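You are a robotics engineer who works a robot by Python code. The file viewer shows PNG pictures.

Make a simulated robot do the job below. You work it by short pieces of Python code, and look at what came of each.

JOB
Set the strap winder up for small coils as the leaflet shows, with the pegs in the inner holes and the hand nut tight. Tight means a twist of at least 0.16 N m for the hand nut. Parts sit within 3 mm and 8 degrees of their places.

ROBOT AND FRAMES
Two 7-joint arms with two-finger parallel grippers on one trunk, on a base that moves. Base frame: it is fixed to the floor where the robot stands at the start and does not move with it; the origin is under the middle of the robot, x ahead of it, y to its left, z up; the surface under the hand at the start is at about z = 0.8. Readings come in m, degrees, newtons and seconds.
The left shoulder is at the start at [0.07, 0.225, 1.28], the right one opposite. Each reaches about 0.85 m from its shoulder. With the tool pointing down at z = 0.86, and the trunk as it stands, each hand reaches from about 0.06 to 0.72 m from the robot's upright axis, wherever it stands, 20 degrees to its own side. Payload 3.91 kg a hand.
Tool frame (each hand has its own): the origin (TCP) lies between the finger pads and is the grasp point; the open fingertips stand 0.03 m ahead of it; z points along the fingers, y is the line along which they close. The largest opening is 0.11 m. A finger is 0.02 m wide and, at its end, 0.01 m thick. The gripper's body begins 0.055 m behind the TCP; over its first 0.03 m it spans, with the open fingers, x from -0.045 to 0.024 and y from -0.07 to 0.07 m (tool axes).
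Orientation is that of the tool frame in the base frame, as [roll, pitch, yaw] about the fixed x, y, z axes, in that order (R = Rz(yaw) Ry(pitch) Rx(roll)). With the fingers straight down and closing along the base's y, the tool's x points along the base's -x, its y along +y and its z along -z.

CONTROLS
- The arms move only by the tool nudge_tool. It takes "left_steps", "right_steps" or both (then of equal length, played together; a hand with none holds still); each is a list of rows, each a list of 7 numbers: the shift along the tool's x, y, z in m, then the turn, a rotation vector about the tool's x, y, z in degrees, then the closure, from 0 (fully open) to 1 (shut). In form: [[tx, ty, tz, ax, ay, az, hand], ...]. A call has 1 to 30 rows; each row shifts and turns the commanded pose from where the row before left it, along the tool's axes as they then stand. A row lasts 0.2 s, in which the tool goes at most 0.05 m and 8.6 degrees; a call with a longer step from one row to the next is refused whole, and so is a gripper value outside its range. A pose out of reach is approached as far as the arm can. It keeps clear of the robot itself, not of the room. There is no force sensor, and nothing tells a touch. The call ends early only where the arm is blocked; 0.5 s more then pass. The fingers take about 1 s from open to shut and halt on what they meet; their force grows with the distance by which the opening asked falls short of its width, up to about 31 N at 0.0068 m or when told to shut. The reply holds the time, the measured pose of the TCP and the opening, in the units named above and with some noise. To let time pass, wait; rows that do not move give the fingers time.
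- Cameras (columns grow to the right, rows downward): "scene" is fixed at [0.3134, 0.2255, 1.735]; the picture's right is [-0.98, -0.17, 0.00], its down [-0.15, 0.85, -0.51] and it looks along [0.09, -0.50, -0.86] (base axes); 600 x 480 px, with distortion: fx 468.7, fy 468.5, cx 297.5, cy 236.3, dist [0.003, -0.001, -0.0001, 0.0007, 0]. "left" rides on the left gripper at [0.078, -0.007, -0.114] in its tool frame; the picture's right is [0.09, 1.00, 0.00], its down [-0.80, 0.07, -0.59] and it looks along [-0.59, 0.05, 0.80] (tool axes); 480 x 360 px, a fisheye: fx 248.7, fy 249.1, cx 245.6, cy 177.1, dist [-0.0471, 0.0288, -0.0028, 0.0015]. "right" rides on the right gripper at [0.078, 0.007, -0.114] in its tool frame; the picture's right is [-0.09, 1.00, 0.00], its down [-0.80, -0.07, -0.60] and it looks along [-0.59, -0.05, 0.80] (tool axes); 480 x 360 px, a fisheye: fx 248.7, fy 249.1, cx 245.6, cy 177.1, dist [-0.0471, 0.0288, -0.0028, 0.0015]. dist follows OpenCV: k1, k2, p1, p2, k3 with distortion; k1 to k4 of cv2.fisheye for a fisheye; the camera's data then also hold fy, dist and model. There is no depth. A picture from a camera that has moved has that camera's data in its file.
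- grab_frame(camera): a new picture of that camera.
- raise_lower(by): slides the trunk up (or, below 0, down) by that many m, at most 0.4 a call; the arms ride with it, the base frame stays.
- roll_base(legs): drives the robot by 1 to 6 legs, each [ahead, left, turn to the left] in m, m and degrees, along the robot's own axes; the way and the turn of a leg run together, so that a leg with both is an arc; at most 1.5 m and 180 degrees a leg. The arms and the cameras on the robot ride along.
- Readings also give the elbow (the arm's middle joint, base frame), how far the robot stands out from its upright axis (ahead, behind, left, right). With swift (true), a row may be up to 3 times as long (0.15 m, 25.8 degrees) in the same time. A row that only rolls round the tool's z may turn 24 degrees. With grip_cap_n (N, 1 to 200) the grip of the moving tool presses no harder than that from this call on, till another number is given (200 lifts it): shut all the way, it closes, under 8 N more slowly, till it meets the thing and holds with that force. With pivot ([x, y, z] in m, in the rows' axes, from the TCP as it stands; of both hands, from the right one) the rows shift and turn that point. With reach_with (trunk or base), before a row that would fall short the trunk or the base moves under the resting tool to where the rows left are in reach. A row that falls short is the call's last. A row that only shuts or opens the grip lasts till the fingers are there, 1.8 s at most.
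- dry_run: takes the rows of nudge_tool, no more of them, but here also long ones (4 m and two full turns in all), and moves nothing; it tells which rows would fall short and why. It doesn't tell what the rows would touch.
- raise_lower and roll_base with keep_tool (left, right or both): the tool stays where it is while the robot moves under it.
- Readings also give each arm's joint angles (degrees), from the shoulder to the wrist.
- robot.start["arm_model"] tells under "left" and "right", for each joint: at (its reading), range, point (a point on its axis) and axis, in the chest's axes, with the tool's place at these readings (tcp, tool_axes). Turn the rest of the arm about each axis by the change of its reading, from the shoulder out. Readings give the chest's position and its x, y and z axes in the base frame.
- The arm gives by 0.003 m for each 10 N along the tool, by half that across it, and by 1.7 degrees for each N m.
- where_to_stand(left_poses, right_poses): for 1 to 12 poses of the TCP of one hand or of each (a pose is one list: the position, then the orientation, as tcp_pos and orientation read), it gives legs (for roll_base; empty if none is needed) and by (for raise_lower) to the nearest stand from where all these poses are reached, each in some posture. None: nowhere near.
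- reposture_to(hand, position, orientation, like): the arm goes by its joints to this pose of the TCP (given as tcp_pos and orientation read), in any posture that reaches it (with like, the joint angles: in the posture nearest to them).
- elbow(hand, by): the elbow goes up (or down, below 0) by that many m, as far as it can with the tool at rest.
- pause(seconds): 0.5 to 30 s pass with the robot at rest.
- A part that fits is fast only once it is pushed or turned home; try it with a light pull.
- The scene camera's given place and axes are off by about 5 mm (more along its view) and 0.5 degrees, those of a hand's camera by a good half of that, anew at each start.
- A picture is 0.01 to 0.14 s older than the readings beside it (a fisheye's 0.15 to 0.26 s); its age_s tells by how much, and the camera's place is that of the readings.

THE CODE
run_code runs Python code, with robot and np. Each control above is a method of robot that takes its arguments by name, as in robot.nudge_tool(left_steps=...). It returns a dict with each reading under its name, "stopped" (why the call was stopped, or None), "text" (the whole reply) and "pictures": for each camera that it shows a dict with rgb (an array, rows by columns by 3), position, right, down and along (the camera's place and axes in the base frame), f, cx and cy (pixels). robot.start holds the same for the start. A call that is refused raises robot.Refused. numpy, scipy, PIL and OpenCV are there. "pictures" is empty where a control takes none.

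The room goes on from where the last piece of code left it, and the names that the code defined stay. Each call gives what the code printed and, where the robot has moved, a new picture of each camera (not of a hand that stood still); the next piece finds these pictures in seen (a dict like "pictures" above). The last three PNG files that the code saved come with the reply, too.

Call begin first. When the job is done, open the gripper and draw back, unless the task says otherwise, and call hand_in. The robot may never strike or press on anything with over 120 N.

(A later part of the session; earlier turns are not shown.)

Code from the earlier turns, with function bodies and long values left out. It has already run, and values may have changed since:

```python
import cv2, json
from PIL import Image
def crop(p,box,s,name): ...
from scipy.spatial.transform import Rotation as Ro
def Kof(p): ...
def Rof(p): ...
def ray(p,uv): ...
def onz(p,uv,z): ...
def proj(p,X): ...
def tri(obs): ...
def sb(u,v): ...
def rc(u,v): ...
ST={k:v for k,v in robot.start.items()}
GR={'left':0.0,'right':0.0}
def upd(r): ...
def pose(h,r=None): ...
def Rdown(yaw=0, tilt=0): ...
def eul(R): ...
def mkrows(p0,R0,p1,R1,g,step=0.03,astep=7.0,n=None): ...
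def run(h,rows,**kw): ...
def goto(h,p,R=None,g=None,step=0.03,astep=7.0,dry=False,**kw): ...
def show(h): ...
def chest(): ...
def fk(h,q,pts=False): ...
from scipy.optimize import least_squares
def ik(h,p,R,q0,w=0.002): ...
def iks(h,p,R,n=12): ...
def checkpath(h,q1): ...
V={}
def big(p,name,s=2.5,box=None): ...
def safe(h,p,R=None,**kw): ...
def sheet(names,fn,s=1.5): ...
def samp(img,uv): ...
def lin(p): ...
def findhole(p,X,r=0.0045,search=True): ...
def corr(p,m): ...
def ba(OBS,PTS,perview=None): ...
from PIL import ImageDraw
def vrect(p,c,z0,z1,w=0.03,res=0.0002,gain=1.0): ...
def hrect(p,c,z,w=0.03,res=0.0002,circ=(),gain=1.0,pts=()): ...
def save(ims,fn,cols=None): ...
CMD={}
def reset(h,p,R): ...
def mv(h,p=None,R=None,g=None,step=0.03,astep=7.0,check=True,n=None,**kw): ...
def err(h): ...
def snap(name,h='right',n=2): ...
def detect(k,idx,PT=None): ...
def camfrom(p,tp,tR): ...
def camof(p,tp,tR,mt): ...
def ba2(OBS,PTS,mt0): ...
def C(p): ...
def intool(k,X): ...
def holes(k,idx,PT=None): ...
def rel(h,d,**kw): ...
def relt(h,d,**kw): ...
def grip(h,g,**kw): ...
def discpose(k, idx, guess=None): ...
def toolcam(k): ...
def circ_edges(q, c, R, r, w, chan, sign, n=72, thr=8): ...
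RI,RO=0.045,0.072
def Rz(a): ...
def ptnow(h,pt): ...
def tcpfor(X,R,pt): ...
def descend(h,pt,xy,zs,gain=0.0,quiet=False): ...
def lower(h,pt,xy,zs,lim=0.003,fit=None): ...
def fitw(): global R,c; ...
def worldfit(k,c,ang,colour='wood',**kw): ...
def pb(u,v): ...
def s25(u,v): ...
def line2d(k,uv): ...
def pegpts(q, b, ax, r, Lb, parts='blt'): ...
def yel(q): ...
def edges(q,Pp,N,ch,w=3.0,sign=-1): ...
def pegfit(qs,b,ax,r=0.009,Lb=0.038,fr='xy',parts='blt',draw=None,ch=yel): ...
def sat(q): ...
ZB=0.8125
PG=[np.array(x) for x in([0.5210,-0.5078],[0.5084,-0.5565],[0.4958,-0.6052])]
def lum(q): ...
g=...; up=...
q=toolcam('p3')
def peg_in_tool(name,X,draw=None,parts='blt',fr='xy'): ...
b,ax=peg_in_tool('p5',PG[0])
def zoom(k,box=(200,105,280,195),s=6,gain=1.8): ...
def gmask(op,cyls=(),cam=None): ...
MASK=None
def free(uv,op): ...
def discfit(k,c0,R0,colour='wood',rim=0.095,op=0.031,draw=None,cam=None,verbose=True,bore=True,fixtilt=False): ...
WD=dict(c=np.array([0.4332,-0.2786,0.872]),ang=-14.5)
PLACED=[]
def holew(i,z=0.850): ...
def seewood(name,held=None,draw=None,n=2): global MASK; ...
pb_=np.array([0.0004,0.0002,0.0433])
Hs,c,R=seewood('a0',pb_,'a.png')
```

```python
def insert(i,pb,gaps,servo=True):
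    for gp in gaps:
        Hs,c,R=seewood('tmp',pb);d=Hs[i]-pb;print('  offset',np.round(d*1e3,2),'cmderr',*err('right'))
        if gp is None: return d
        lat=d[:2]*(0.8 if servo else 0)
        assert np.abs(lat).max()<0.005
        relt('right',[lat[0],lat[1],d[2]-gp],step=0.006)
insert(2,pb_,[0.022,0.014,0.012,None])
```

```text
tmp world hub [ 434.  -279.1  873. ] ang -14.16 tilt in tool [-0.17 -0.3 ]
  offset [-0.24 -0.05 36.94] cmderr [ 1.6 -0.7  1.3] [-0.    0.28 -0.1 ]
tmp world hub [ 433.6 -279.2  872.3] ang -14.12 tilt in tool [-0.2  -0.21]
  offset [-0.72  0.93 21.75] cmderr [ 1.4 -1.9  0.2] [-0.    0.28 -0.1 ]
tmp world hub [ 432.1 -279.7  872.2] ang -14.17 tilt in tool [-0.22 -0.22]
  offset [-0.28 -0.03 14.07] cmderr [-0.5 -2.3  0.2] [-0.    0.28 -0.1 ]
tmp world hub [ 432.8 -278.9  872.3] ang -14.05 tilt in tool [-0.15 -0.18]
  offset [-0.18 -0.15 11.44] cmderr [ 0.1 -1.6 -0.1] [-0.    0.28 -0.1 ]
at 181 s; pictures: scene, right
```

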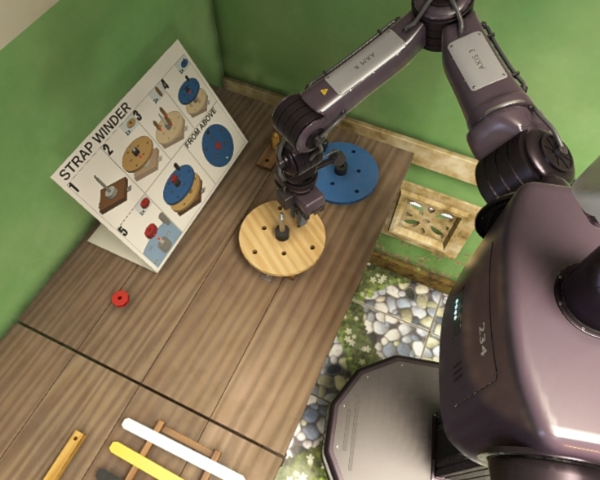

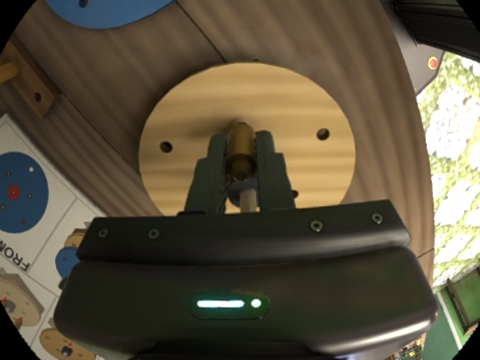

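```python
def press(i,pb,steps):
    for s in steps:
        relt('right',[0,0,s],step=0.002)
        Hs,c,R=seewood('tmp',pb);d=Hs[i]-pb;e=err('right');print('  offset',np.round(d*1e3,2),'cmderr',*e)
        if e[0][2]>3.2: print('resist');break
    return d
d=press(2,pb_,[0.003,0.003,0.003,0.002,0.0015])
save([zoom(k,gain=1.3) for k in('a0','tmp')],'b.png')
```

```text
tmp world hub [ 433.1 -279.7  872.6] ang -14.08 tilt in tool [-0.16 -0.16]
  offset [ 1.29 -0.35  8.53] cmderr [ 1.2 -1.2  0.3] [-0.    0.28 -0.1 ]
tmp world hub [ 432.7 -279.6  872.9] ang -14.06 tilt in tool [-0.07 -0.14]
  offset [0.44 0.23 5.85] cmderr [ 0.6 -2.2  0.9] [-0.    0.28 -0.1 ]
tmp world hub [ 433.1 -279.8  872.3] ang -13.91 tilt in tool [-0.13 -0.13]
  offset [ 0.62 -0.06  3.16] cmderr [ 1.  -2.1  0.6] [-0.    0.28 -0.1 ]
tmp world hub [ 433.2 -279.1  872.3] ang -13.86 tilt in tool [-0.16 -0.08]
  offset [ 0.63 -0.13  1.06] cmderr [ 1.1 -1.3  0.5] [-0.    0.28 -0.1 ]
tmp world hub [ 433.1 -279.4  872.8] ang -14.03 tilt in tool [-0.08  0.  ]
  offset [ 0.8  -0.4  -0.26] cmderr [ 0.7 -1.3  1.2] [ 0.07  0.21 -0.2 ]
at 187 s; pictures: scene, right, b.png
```

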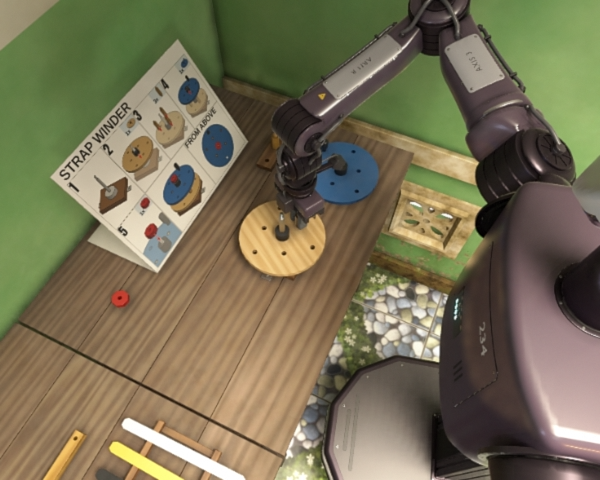

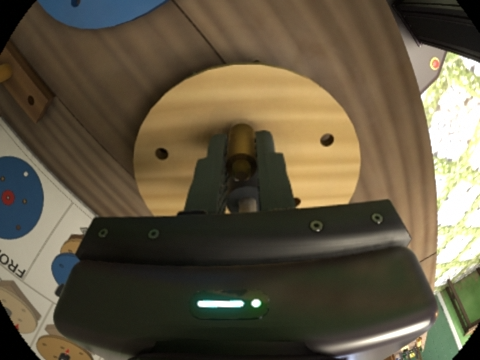

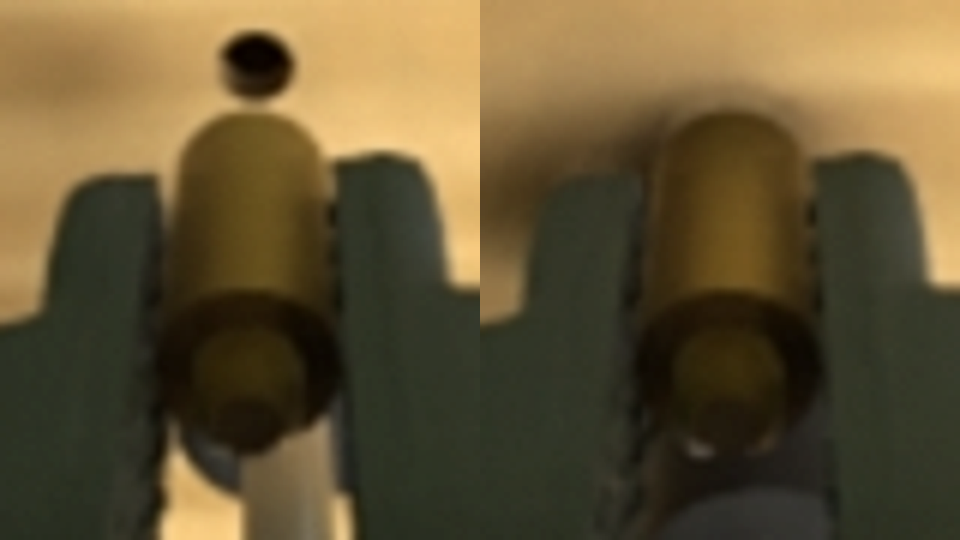

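```python
d=press(2,pb_,[0.001,0.001])
relt('right',[0,0,-0.001]);grip('right',0.68);PLACED.append(2)
rel('right',[0,0,0.05],step=0.01);Hs,c,R=seewood('a1');
rel('right',[0,0,0.08])
save([zoom('a1',(190,70,290,170),8,1.2)],'b.png')
mv('right',[0.49,-0.53,1.0],Rdown(-14.3));mv('right',[*PG[1],0.90]);b,ax=peg_in_tool('p1',PG[1],'a.png');show('right')
```

```text
tmp world hub [ 433.1 -279.3  873. ] ang -14.06 tilt in tool [-0.13 -0.16]
  offset [ 0.78 -0.27 -0.93] cmderr [ 0.8 -1.3  1.6] [ 0.07  0.21 -0.2 ]
tmp world hub [ 432.9 -279.2  872.9] ang -14.03 tilt in tool [-0.3  -0.11]
  offset [ 0.85 -0.36 -1.39] cmderr [ 0.7 -1.   2. ] [ 0.07  0.21 -0.2 ]
a1 world hub [ 432.5 -279.2  872.1] ang -14.02 tilt in tool [0.18 0.04]
peg [ 3.6367  0.9488 88.05  ] tilt [0. 0.] r,L [ 9. 40.] mad 0.25 n 44
right [0.5122, -0.5586, 0.9003] [179.9, -0.1, 165.6] open 0.0347 J [103.2, 58.0, -129.4, 55.5, -69.9, 21.4, 103.3] elb [0.2436, -0.47, 1.2451] t 197.5
at 198 s; pictures: scene, right, b.png, a.png
```

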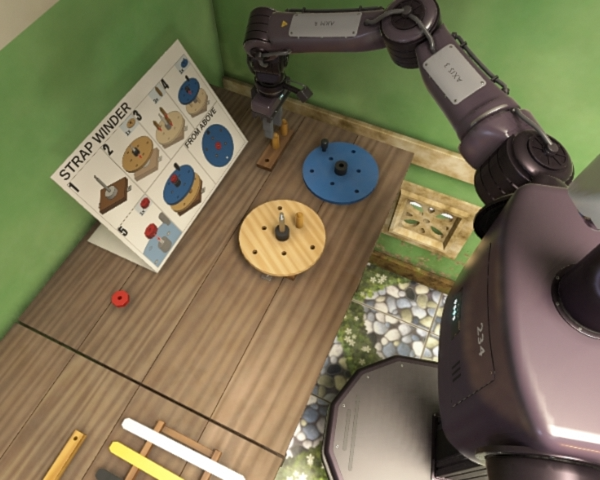

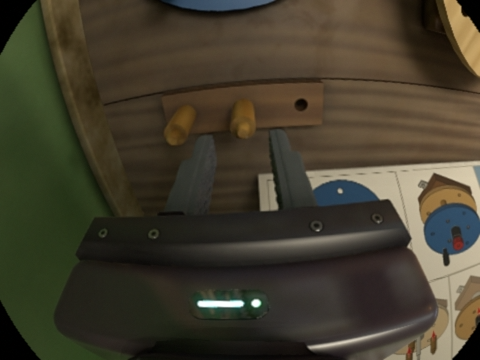

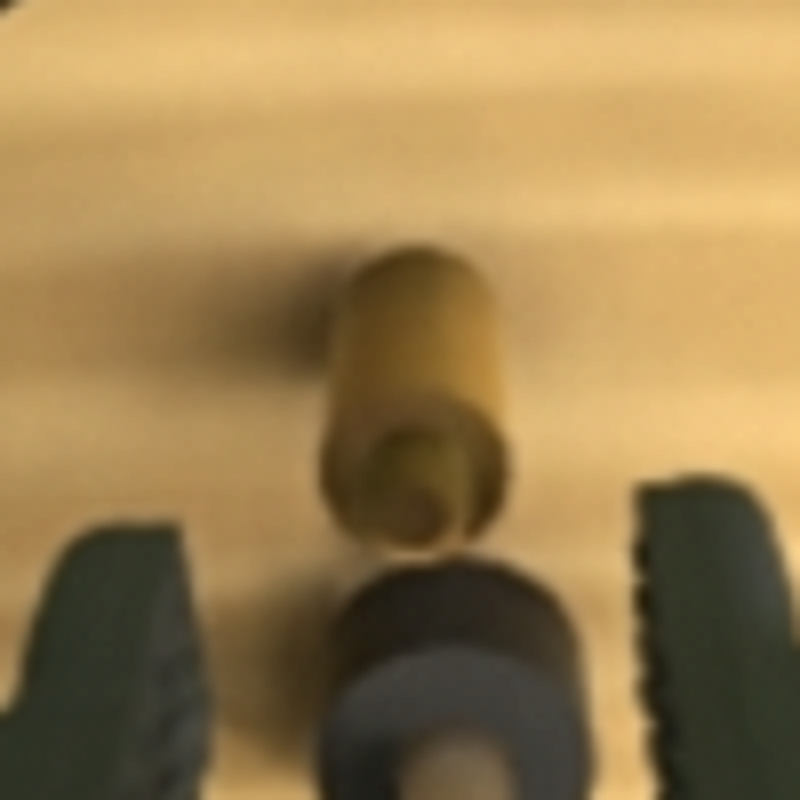

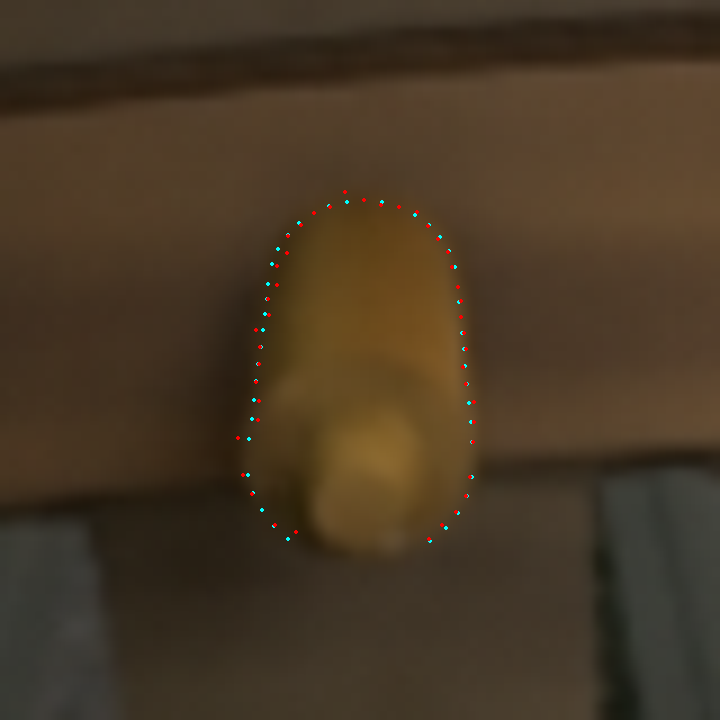

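```python
ZB=0.8133
def pick(X,b):
    relt('right',[b[0]*0.8,b[1]-0.0001,0.025],step=0.01);b,ax=peg_in_tool('p2',X)
    assert np.abs(b[:2]).max()<0.004
    relt('right',[b[0]*0.7,(b[1]-0.0001)*0.7,0.020],step=0.01);b,ax=peg_in_tool('p3',X)
    for i in range(3):
        if abs(b[0])<0.001 and abs(b[1])<0.0005: break
        relt('right',[b[0]*0.7,b[1]*0.7,0]);b,ax=peg_in_tool('p3',X)
    b0=b.copy();grip('right',1.0);b,ax=peg_in_tool('p5',X);show('right')
    rel('right',[0,0,0.004],step=0.002);rel('right',[0,0,0.036],step=0.006);snap('p8',n=3);print(err('right'));show('right')
    b2,_,_,_=pegfit([toolcam('p8')],b,ax,Lb=0.04,fr='xy',ch=yel)
    save([zoom(k) for k in('p3','p8','p7')],'a.png')
    return b0,b2
b0,b2=pick(PG[1],b)
```

```text
peg [-0.5027  0.6122 62.55  ] tilt [0. 0.] r,L [ 9. 40.] mad 0.26 n 44
peg [ 0.9924  0.1721 41.7   ] tilt [0. 0.] r,L [ 9. 40.] mad 0.29 n 42
peg [ 0.6075  0.1094 41.65  ] tilt [0. 0.] r,L [ 9. 40.] mad 0.65 n 41
right [0.5063, -0.557, 0.8541] [179.9, -0.1, 165.6] open 0.0166 J [93.4, 57.5, -123.5, 52.8, -65.7, 19.5, 103.4] elb [0.2472, -0.4667, 1.2214] t 202.6
(array([-1.5, -1.6, -0.9]), array([ 0.12,  0.07, -0.1 ]))
right [0.5047, -0.5563, 0.8941] [179.9, -0.1, 165.6] open 0.0166 J [99.2, 59.7, -122.6, 55.5, -71.6, 17.6, 101.8] elb [0.235, -0.4765, 1.2389] t 205.8
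peg [ 0.8585  0.1528 41.65  ] tilt [0. 0.] r,L [ 9. 40.] mad 0.53 n 37
at 206 s; pictures: scene, right, a.png
```

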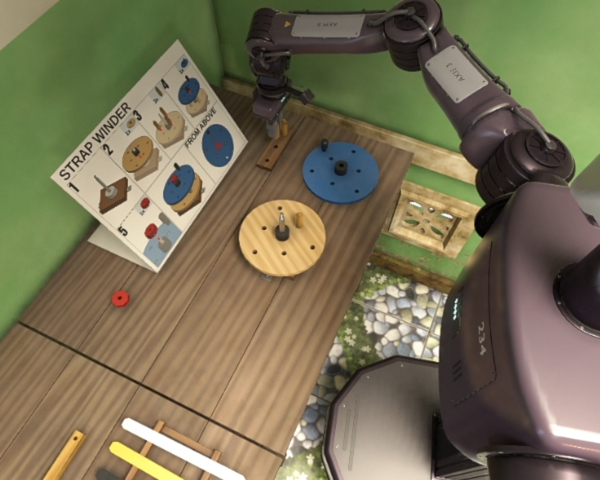

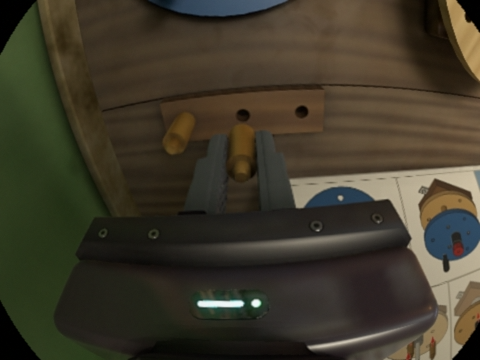

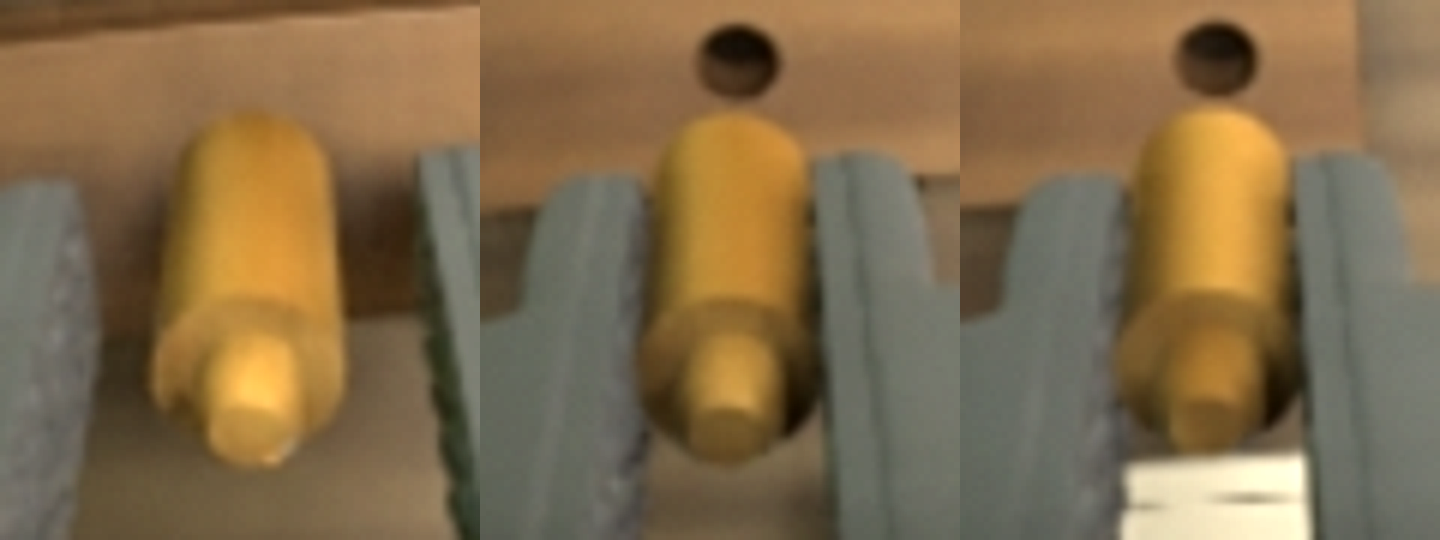

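```python
pb_=np.array([0.0009,0.0001,0.0416])
mv('right',[0.50,-0.52,1.02]);mv('right',[*holew(0)[:2],1.02],Rdown(22));mv('right',[*holew(0)[:2],0.935]);show('right')
Hs,c,R=seewood('a0',pb_,'a.png');print((Hs[0]-pb_)*1e3)
insert(0,pb_,[0.025,0.015,0.012,None])
save([zoom(k,gain=1.3) for k in('p8','a0','tmp')],'b.png')
```

```text
right [0.4776, -0.2889, 0.9336] [-179.9, 0.0, -157.9] open 0.0166 J [115.3, 51.7, -128.2, 102.5, -69.3, 11.0, 115.6] elb [0.2547, -0.4517, 1.2939] t 211.3
a0 world hub [ 433.  -278.5  871.4] ang -13.96 tilt in tool [-0.01  0.03]
[-0.1001 -0.0723 42.7545]
tmp world hub [ 432.9 -278.5  871.3] ang -13.97 tilt in tool [-0.02  0.04]
  offset [-0.07 -0.03 42.94] cmderr [ 0.4  0.5 -1.1] [-0.09 -0.04  0.1 ]
tmp world hub [ 432.5 -279.3  872.1] ang -13.97 tilt in tool [-0.14  0.12]
  offset [ 0.09 -0.   25.15] cmderr [ 0.2 -0.2 -0.2] [-0.09 -0.04  0.1 ]
tmp world hub [ 433.2 -279.7  871.5] ang -13.96 tilt in tool [-0.07  0.13]
  offset [ 0.07  0.89 15.7 ] cmderr [ 1.2 -1.5 -0.1] [-0.09 -0.04  0.1 ]
tmp world hub [ 433.3 -279.3  872.9] ang -14.01 tilt in tool [-0.03  0.1 ]
  offset [ 0.4  -0.29 12.11] cmderr [ 1.6 -0.5  1.4] [-0.09 -0.04  0.1 ]
at 216 s; pictures: scene, right, a.png, b.png
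```

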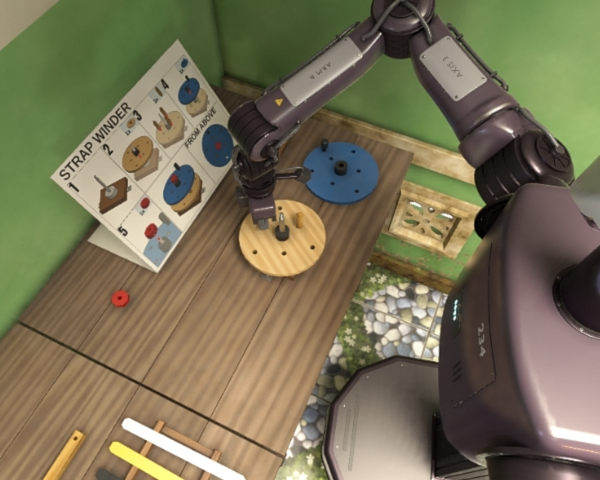

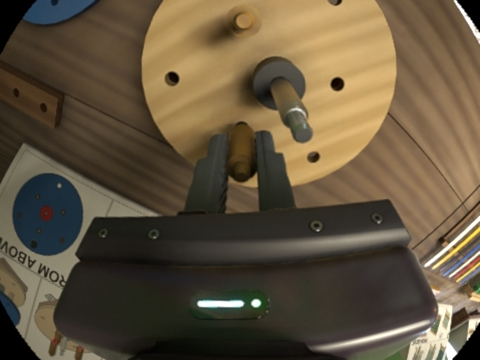

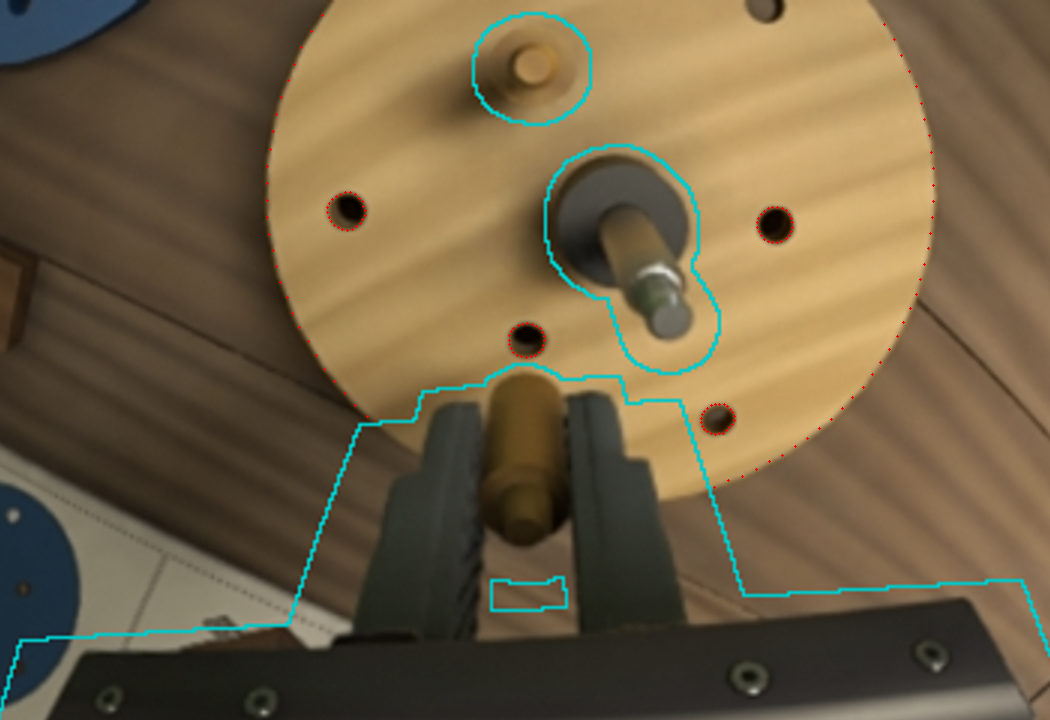

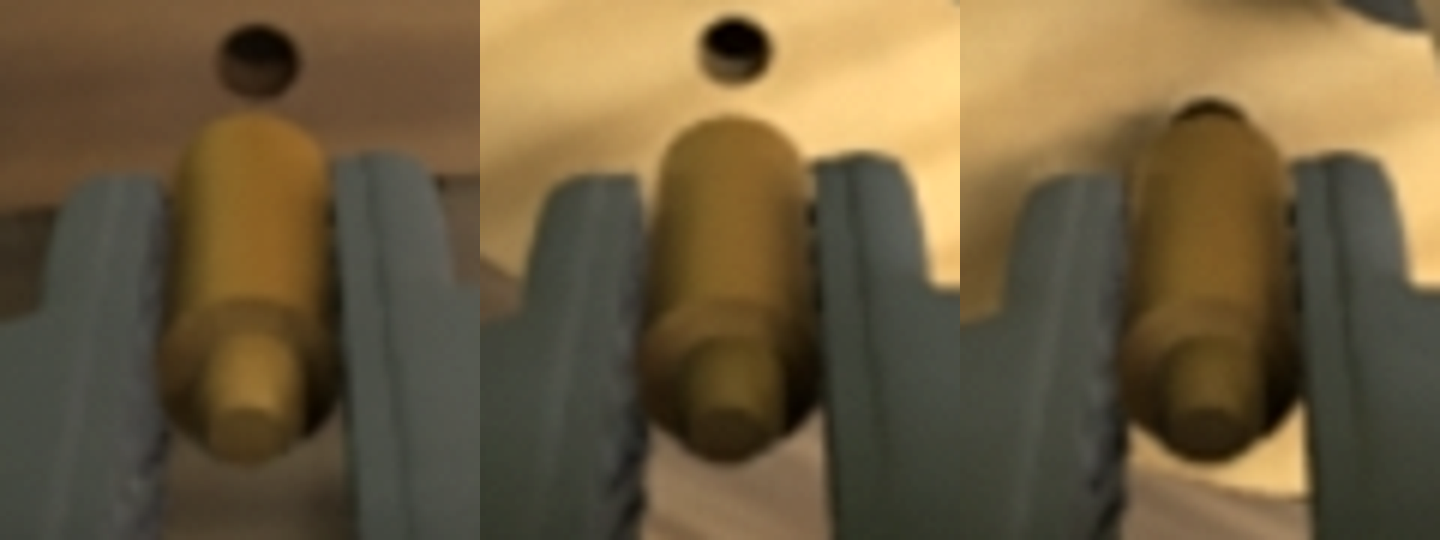

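```python
relt('right',[0.0002,-0.0002,0])
d=press(0,pb_,[0.003,0.003,0.003,0.002,0.0015,0.001,0.001])
save([zoom(k,gain=1.3) for k in('a0','tmp')],'b.png')
```

```text
tmp world hub [ 433.8 -280.1  872.6] ang -13.97 tilt in tool [-0.13  0.03]
  offset [-0.45  0.09  8.72] cmderr [ 1.6 -1.7  0.8] [-0.09 -0.04  0.1 ]
tmp world hub [ 433.  -279.5  873.4] ang -14.00 tilt in tool [-0.04  0.06]
  offset [-0.12 -0.28  5.97] cmderr [ 0.9 -0.7  1.8] [-0.09 -0.04  0.1 ]
tmp world hub [ 432.2 -279.5  872.2] ang -14.12 tilt in tool [-0.07  0.04]
  offset [-0.09  0.09  2.7 ] cmderr [ 0.3 -1.1  0.3] [-0.13  0.06  0.1 ]
tmp world hub [ 433.8 -279.8  872.2] ang -14.11 tilt in tool [-0.05  0.08]
  offset [-0.07 -0.26  0.76] cmderr [ 1.7 -1.   0.4] [-0.09 -0.04  0.1 ]
tmp world hub [ 432.3 -280.7  872.9] ang -14.01 tilt in tool [-0.12  0.1 ]
  offset [ 0.07 -0.31 -0.78] cmderr [ 0.4 -1.8  1.1] [-0.09 -0.04  0.1 ]
tmp world hub [ 432.5 -280.7  873.1] ang -14.04 tilt in tool [0.34 0.28]
  offset [ 0.07 -0.22 -0.77] cmderr [ 0.4 -1.9  2. ] [-0.06 -0.13  0.1 ]
tmp world hub [ 432.9 -280.7  873.4] ang -14.06 tilt in tool [0.96 0.77]
  offset [-0.01 -0.24 -0.67] cmderr [ 0.4 -1.8  2.8] [-0.15 -0.17  0.1 ]
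at 225 s; pictures: scene, right, b.png
```

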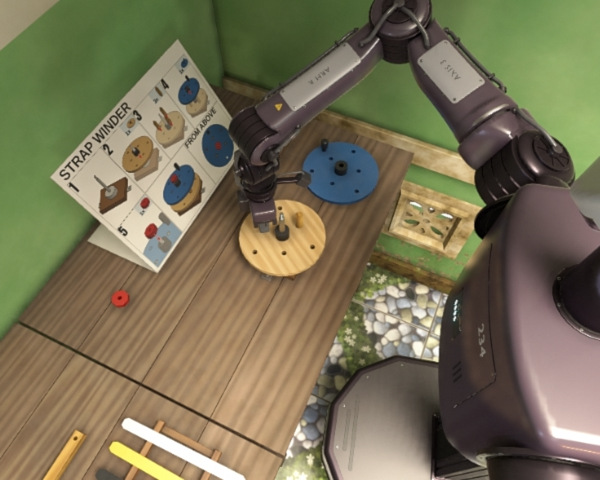

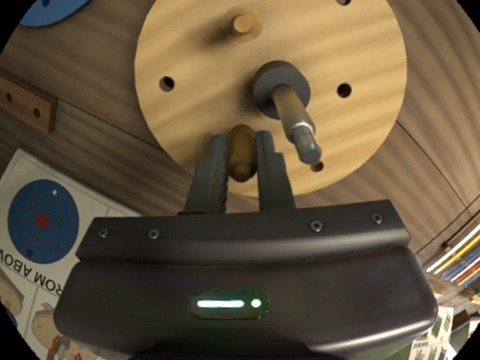

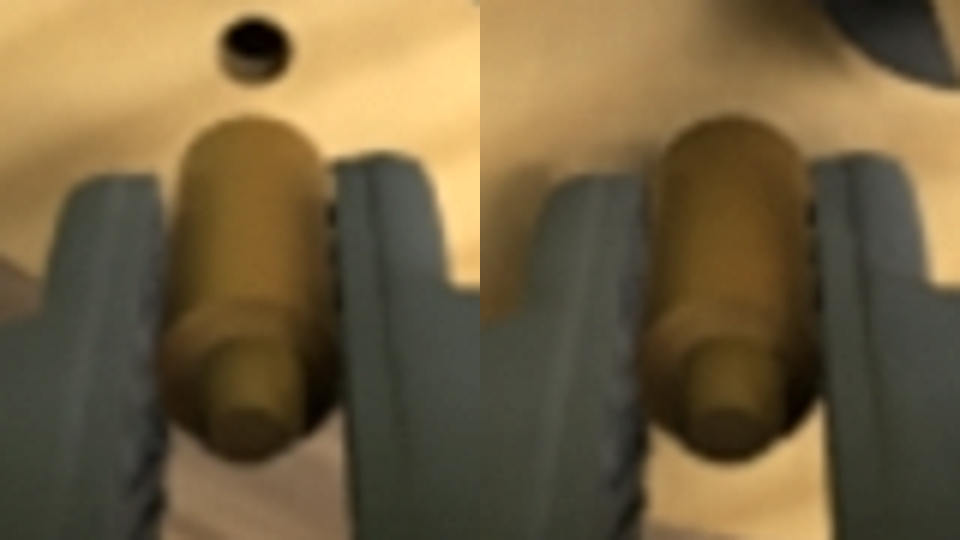

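```python
relt('right',[0,0,-0.002]);grip('right',0.68);PLACED.append(0)
rel('right',[0,0,0.05],step=0.01);Hs,c,R=seewood('a2');
rel('right',[0,0,0.08])
big(V['a2'],'b.png',3,(100,0,400,240))
mv('right',[0.48,-0.57,1.0],Rdown(-14.3));mv('right',[PG[2][0]-0.002,PG[2][1]+0.001,0.90]);b,ax=peg_in_tool('p1',PG[2]);show('right')
assert np.abs(b[:2]).max()<0.006
b0,b2=pick(PG[2],b)
```

```text
a2 world hub [ 432.6 -278.8  871.1] ang -14.71 tilt in tool [-0.17 -0.09]
peg [-0.6072  1.3403 86.65  ] tilt [0. 0.] r,L [ 9. 40.] mad 0.26 n 44
right [0.4934, -0.6059, 0.8991] [-180.0, -0.1, 165.9] open 0.0349 J [101.2, 58.2, -130.9, 46.8, -70.0, 25.2, 95.2] elb [0.2385, -0.4713, 1.2377] t 234.3
peg [-0.1439 -0.6665 62.05  ] tilt [0. 0.] r,L [ 9. 40.] mad 0.17 n 43
peg [ 0.7053  0.0591 40.85  ] tilt [0. 0.] r,L [ 9. 40.] mad 0.25 n 42
peg [ 0.4433  0.058  40.8   ] tilt [0. 0.] r,L [ 9. 40.] mad 0.54 n 40
right [0.4956, -0.605, 0.8524] [-180.0, -0.1, 165.9] open 0.0168 J [92.6, 55.8, -128.9, 42.9, -64.1, 27.0, 97.1] elb [0.2517, -0.4644, 1.2109] t 238.6
(array([ 1.2, -1.4, -1.9]), array([0.02, 0.1 , 0.2 ]))
right [0.4957, -0.6051, 0.8931] [-180.0, -0.1, 165.9] open 0.0168 J [99.0, 57.7, -128.8, 45.3, -70.1, 24.9, 94.6] elb [0.2443, -0.468, 1.2324] t 241.8
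peg [ 0.7564 -0.0909 40.8   ] tilt [0. 0.] r,L [ 9. 40.] mad 0.49 n 39
at 242 s; pictures: scene, right, b.png, a.png
```

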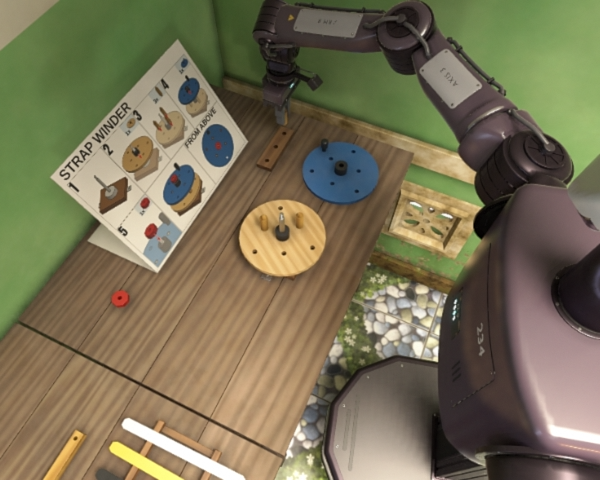

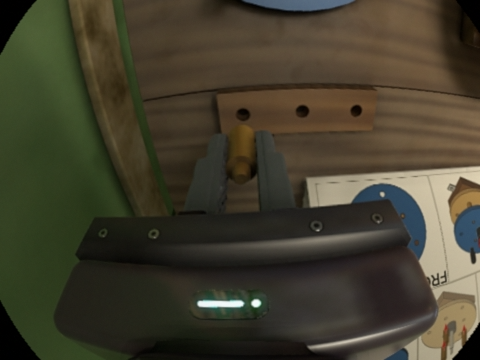

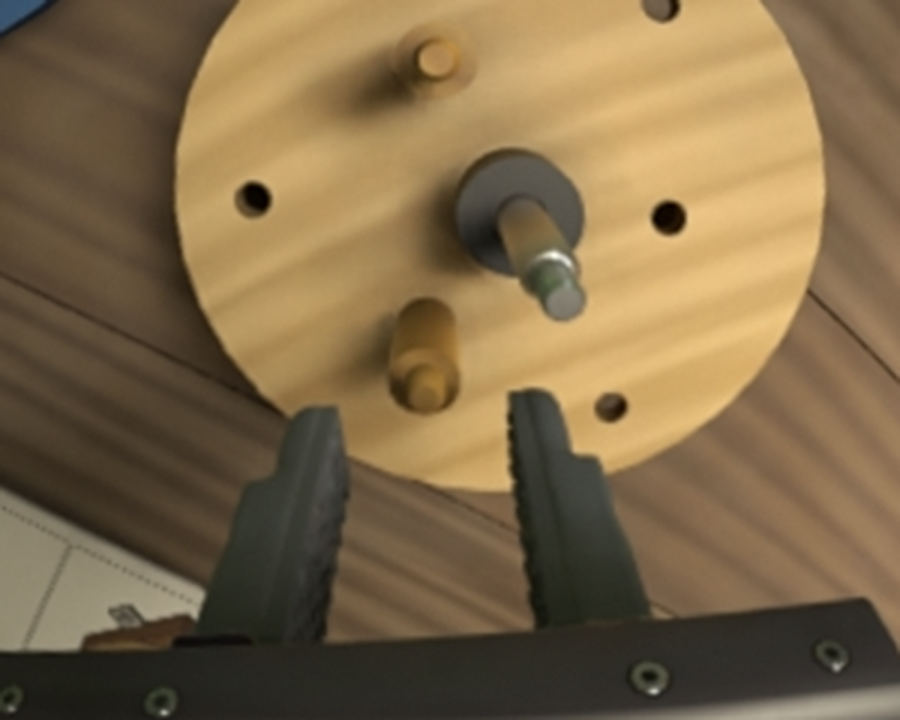

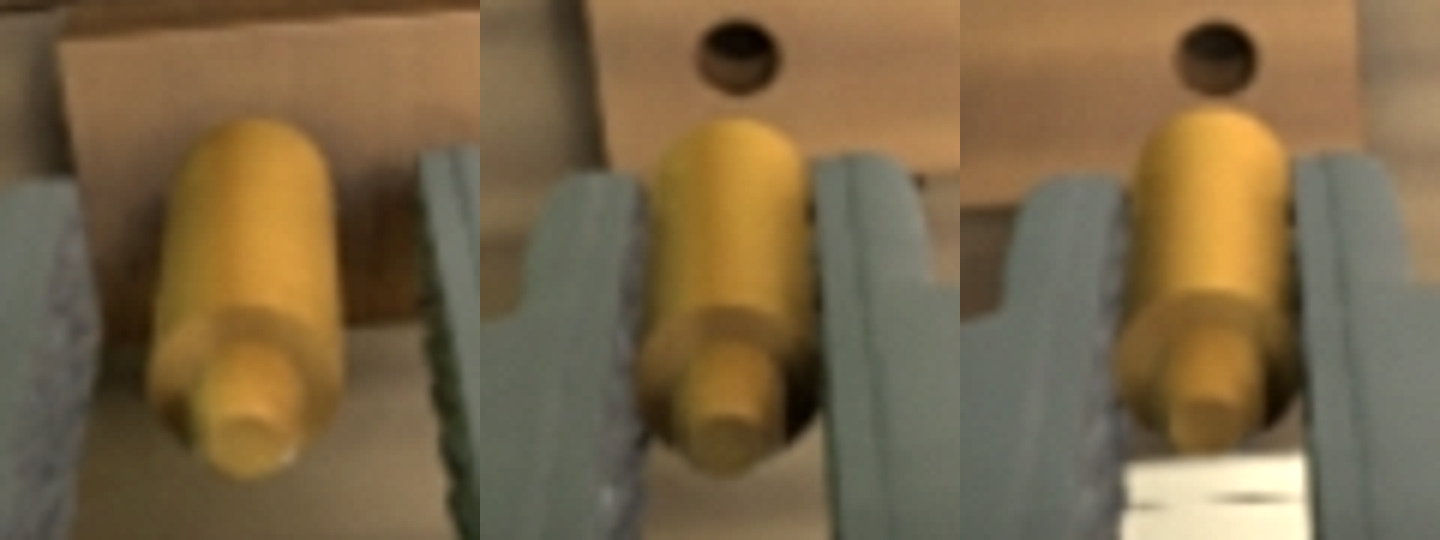

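```python
pb_=np.array([0.0010,0.0000,0.0398])
mv('right',[0.48,-0.56,1.02]);mv('right',[*holew(1)[:2],1.02],Rdown(69));mv('right',[*holew(1)[:2],0.935]);show('right')
Hs,c,R=seewood('a0',pb_,'a.png');print((Hs[1]-pb_)*1e3)
insert(1,pb_,[0.025,0.015,0.012,None])
save([zoom(k,gain=1.3) for k in('p8','a0','tmp')],'b.png')
```

```text
right [0.4214, -0.2367, 0.9338] [-180.0, 0.0, -111.2] open 0.0168 J [119.4, 50.5, -130.5, 117.6, -66.7, 8.3, 83.5] elb [0.2529, -0.4489, 1.309] t 247.7
a0 world hub [ 433.7 -279.4  872. ] ang -14.73 tilt in tool [-0.22  0.17]
[-1.8822 -0.184  44.2954]
tmp world hub [ 432.6 -279.9  873.2] ang -14.75 tilt in tool [-0.24  0.29]
  offset [-1.79 -0.2  44.24] cmderr [-1.1 -1.8  0.5] [-0.  -0.  -0.2]
tmp world hub [ 432.1 -278.9  871.8] ang -14.78 tilt in tool [-0.22  0.15]
  offset [-0.1   1.02 24.58] cmderr [-0.5 -1.  -1.4] [-0.  -0.  -0.2]
tmp world hub [ 432.4 -278.6  871.8] ang -14.80 tilt in tool [-0.17  0.1 ]
  offset [ 0.59  0.51 15.33] cmderr [ 0.3 -0.4 -1.1] [ 0.09 -0.04 -0.2 ]
tmp world hub [ 433.3 -279.4  871.3] ang -14.79 tilt in tool [-0.18  0.12]
  offset [ 0.68  0.65 11.92] cmderr [ 2.  -0.8 -1.7] [-0.  -0.  -0.2]
at 253 s; pictures: scene, right, a.png, b.png
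```

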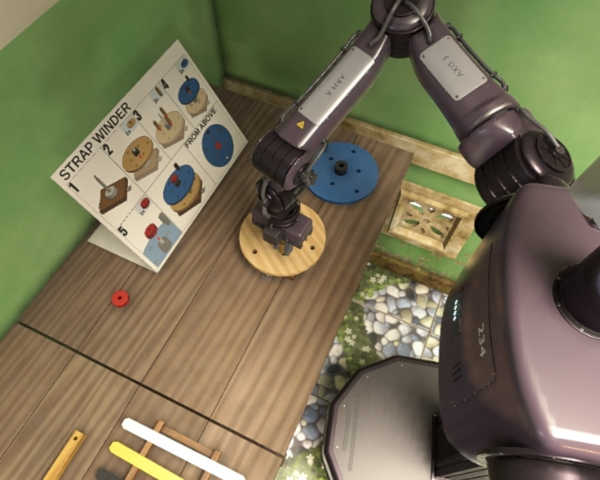

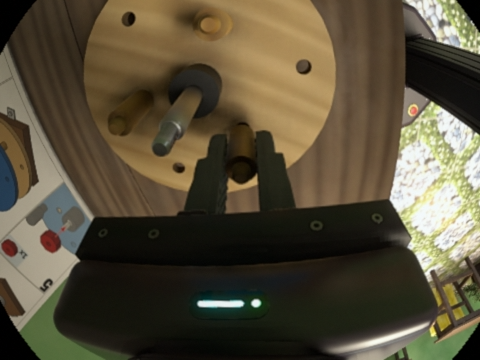

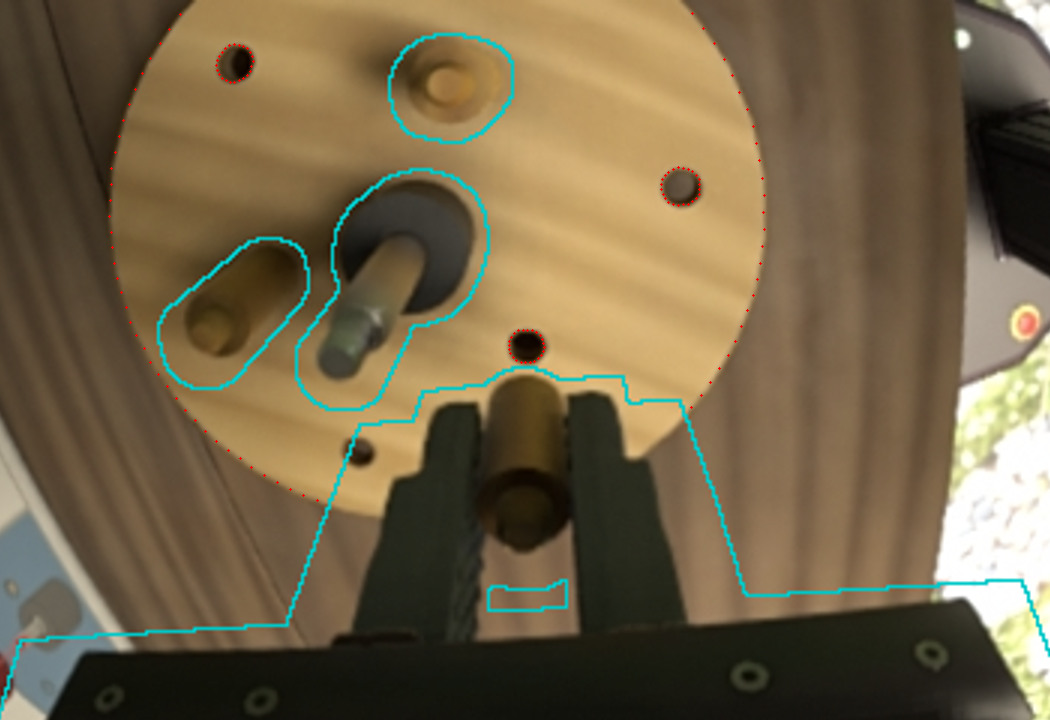

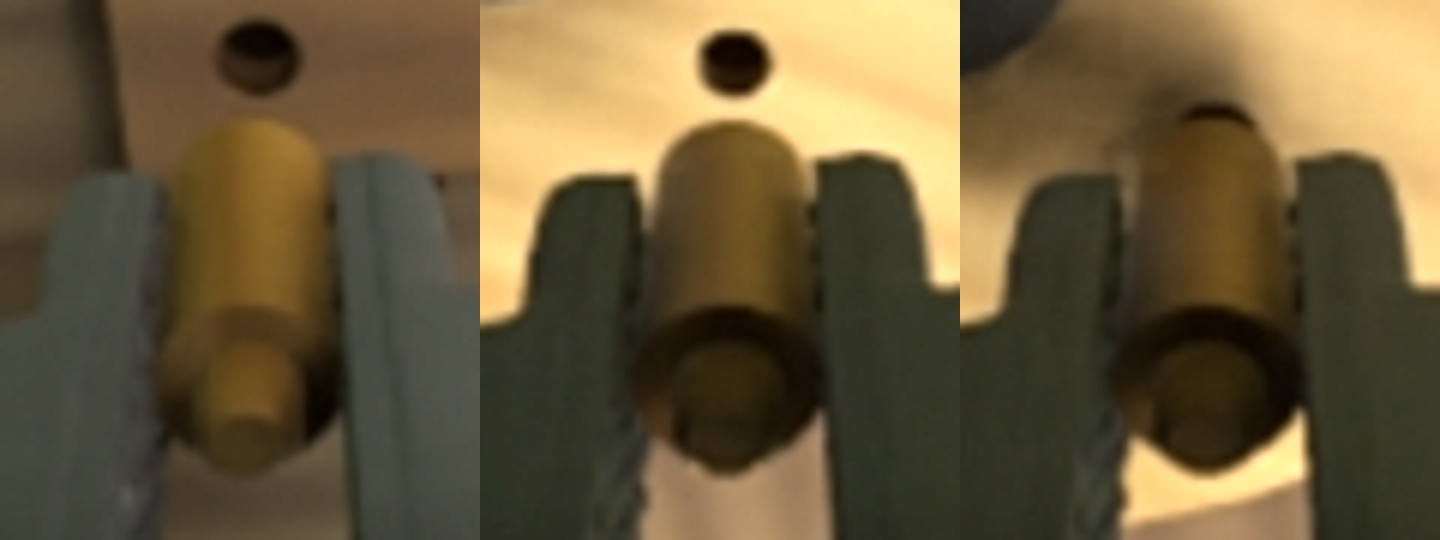

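```python
relt('right',[0.0004,0.0005,0])
d=press(1,pb_,[0.001,0.003,0.003,0.003,0.002,0.001])
save([zoom(k,gain=1.3) for k in('a0','tmp')],'b.png')
```

```text
tmp world hub [ 433.1 -278.4  872.5] ang -14.77 tilt in tool [-0.25  0.17]
  offset [ 0.2   0.18 11.31] cmderr [ 1.8  0.2 -0.1] [-0.  -0.  -0.2]
tmp world hub [ 432.8 -278.4  872.2] ang -14.75 tilt in tool [-0.24  0.12]
  offset [-0.69  0.32  8.61] cmderr [ 1.3 -0.7 -0.1] [-0.  -0.  -0.2]
tmp world hub [ 432.2 -279.7  873.1] ang -14.49 tilt in tool [-0.21  0.16]
  offset [0.25 0.16 4.87] cmderr [ 0.6 -1.2  0.1] [ 0.09 -0.04 -0.2 ]
tmp world hub [ 432.5 -279.2  873.2] ang -13.99 tilt in tool [-0.12  0.1 ]
  offset [-0.01  0.1   2.16] cmderr [ 0.4 -1.   0.5] [ 0.09 -0.04 -0.2 ]
tmp world hub [ 432.6 -280.3  872. ] ang -13.98 tilt in tool [-0.19  0.13]
  offset [ 0.33 -0.12  0.37] cmderr [ 0.4 -1.7 -0.5] [-0.  -0.  -0.2]
tmp world hub [ 432.7 -280.4  872.2] ang -13.85 tilt in tool [-0.19  0.13]
  offset [ 0.02  0.32 -0.15] cmderr [ 0.7 -2.2  0. ] [-0.13 -0.06 -0.1 ]
at 260 s; pictures: scene, right, b.png
```

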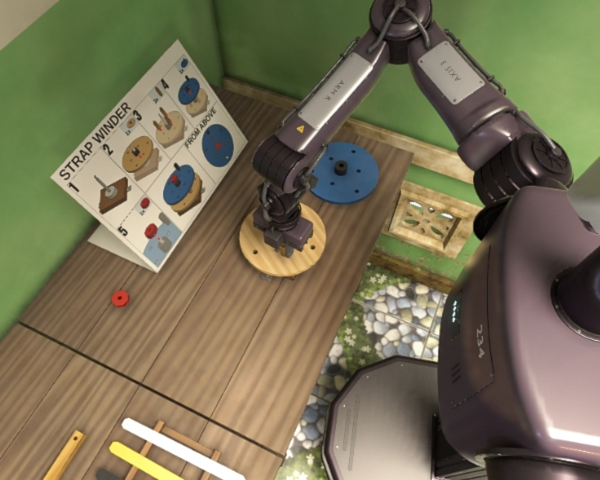

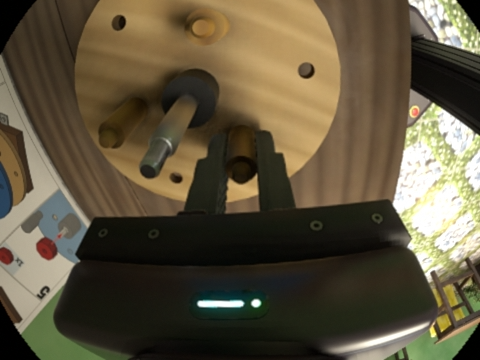

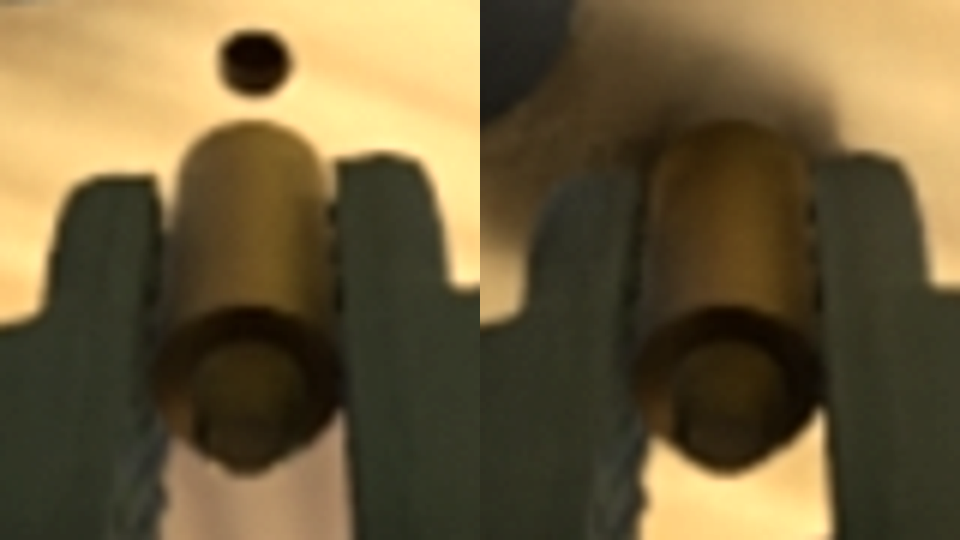

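```python
d=press(1,pb_,[0.0008,0.0007])
relt('right',[0,0,-0.001]);grip('right',0.68);PLACED.append(1)
rel('right',[0,0,0.05],step=0.01);rel('right',[0,0,0.07])
mv('right',[*WD['c'][:2],1.01],Rdown(46));seewood('a3',n=3)
mv('right',[*WD['c'][:2],0.985]);Hs,c,R=seewood('a4',draw='a.png',n=3);print(c*1e3,np.degrees(np.arctan2(R[1,0],R[0,0])),err('right'));show('right')
save([hrect('a4',holew(i),0.890,0.015,0.0001,circ=(0.009,),gain=1.2) for i in range(3)],'b.png')
print(goto('right',[0.333,-0.5116,0.98],Rdown(11),dry=True),goto('right',[0.333,-0.5116,0.849],Rdown(11),dry=True))
```

```text
tmp world hub [ 433.1 -278.8  872.3] ang -13.81 tilt in tool [-0.1   0.03]
  offset [-0.    0.46 -0.63] cmderr [ 1.2 -0.7  0.3] [-0.13 -0.06 -0.1 ]
tmp world hub [ 433.2 -278.7  872.4] ang -13.80 tilt in tool [ 0.05 -0.06]
  offset [ 0.    0.47 -0.65] cmderr [ 1.3 -0.7  1. ] [-0.13 -0.06 -0.1 ]
a3 world hub [ 432.  -279.   872.4] ang -13.97 tilt in tool [-0.04 -0.36]
a4 world hub [ 433.8 -278.9  871.8] ang -13.91 tilt in tool [-0.04 -0.05]
[ -0.4946   1.2497 113.707 ] -120.19075845209977 (array([ 1. , -1.7,  0.5]), array([ 0.07, -0.07, -0.1 ]))
right [0.4342, -0.2803, 0.9855] [180.0, 0.1, -134.1] open 0.0353 J [124.0, 57.9, -125.9, 114.3, -77.1, 13.2, 96.4] elb [0.2174, -0.4711, 1.3106] t 269.6
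right hand would fall short: row 5, 6, 7, 8, 9 (row 5: joint 3, 5 at its end (1 is at the shoulder); short by 0.019 m and 3.0 degrees; another posture of the arm reaches the last pose; with reach_with the robot looks for a place from which the rows are in reach) every row is in reach
at 270 s; pictures: scene, right, a.png, b.png
```

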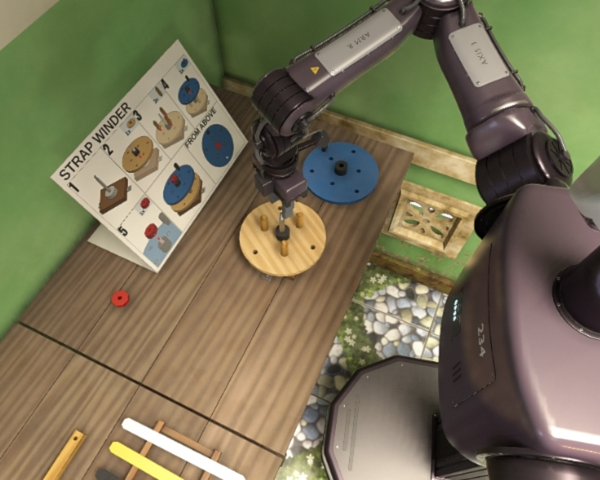

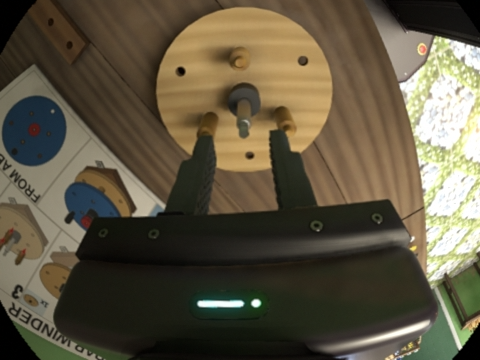

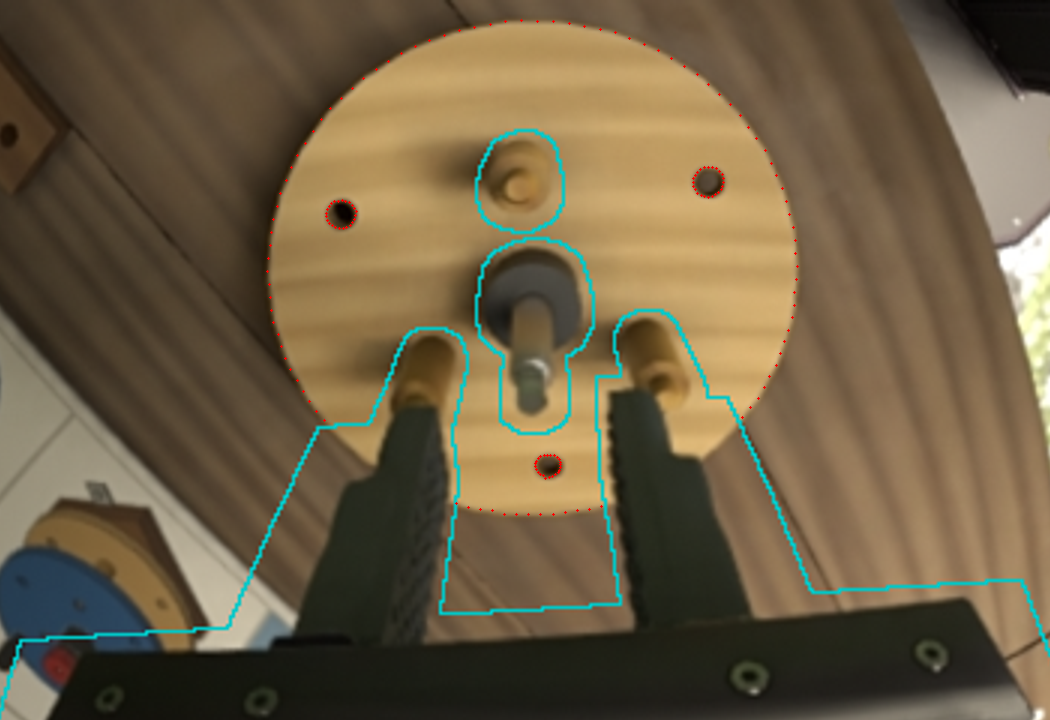

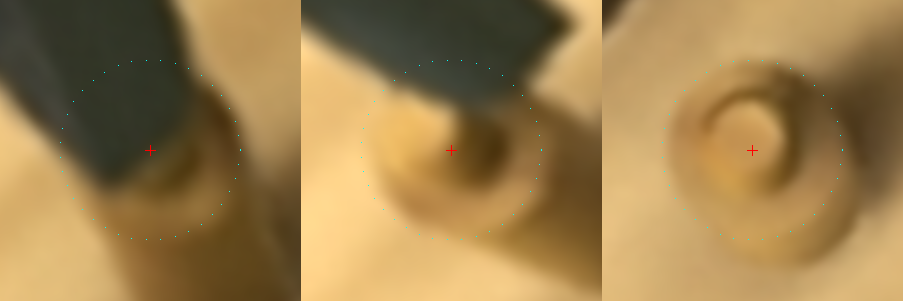

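```python
mv('right',[*WD['c'][:2],1.01],g=0.5)
r=upd(robot.raise_lower(by=0.10,keep_tool='right'));show('right');print(err('right'),ST['chest position'])
def drypath(h,wps):
    p0,R0=CMD[h];rows=[]
    for p,R in wps:
        rows+=mkrows(p0,R0,np.array(p,float),R,GR[h],0.06,15);p0,R0=np.array(p,float),R
    print(len(rows),robot.dry_run(**{h+'_steps':rows})['text'])
B=np.array([0.3332,-0.5116])
drypath('right',[([*B,1.0],Rdown(11)),([*B,0.849],Rdown(11)),([*B,1.0],Rdown(11)),([*WD['c'][:2],1.01],Rdown(46)),([*WD['c'][:2],0.93],Rdown(46))])
```

```text
right [0.435, -0.281, 1.0089] [179.9, 0.0, -134.1] open 0.0551 J [114.8, 55.9, -130.3, 111.5, -67.2, 5.8, 96.0] elb [0.2385, -0.463, 1.3844] t 272.6
(array([ 1.8, -2.4, -1.1]), array([ 0.07,  0.07, -0.1 ])) [0.0042, 0.0002, 1.3189]
18 every row is in reach
at 273 s; pictures: scene, right, left
```

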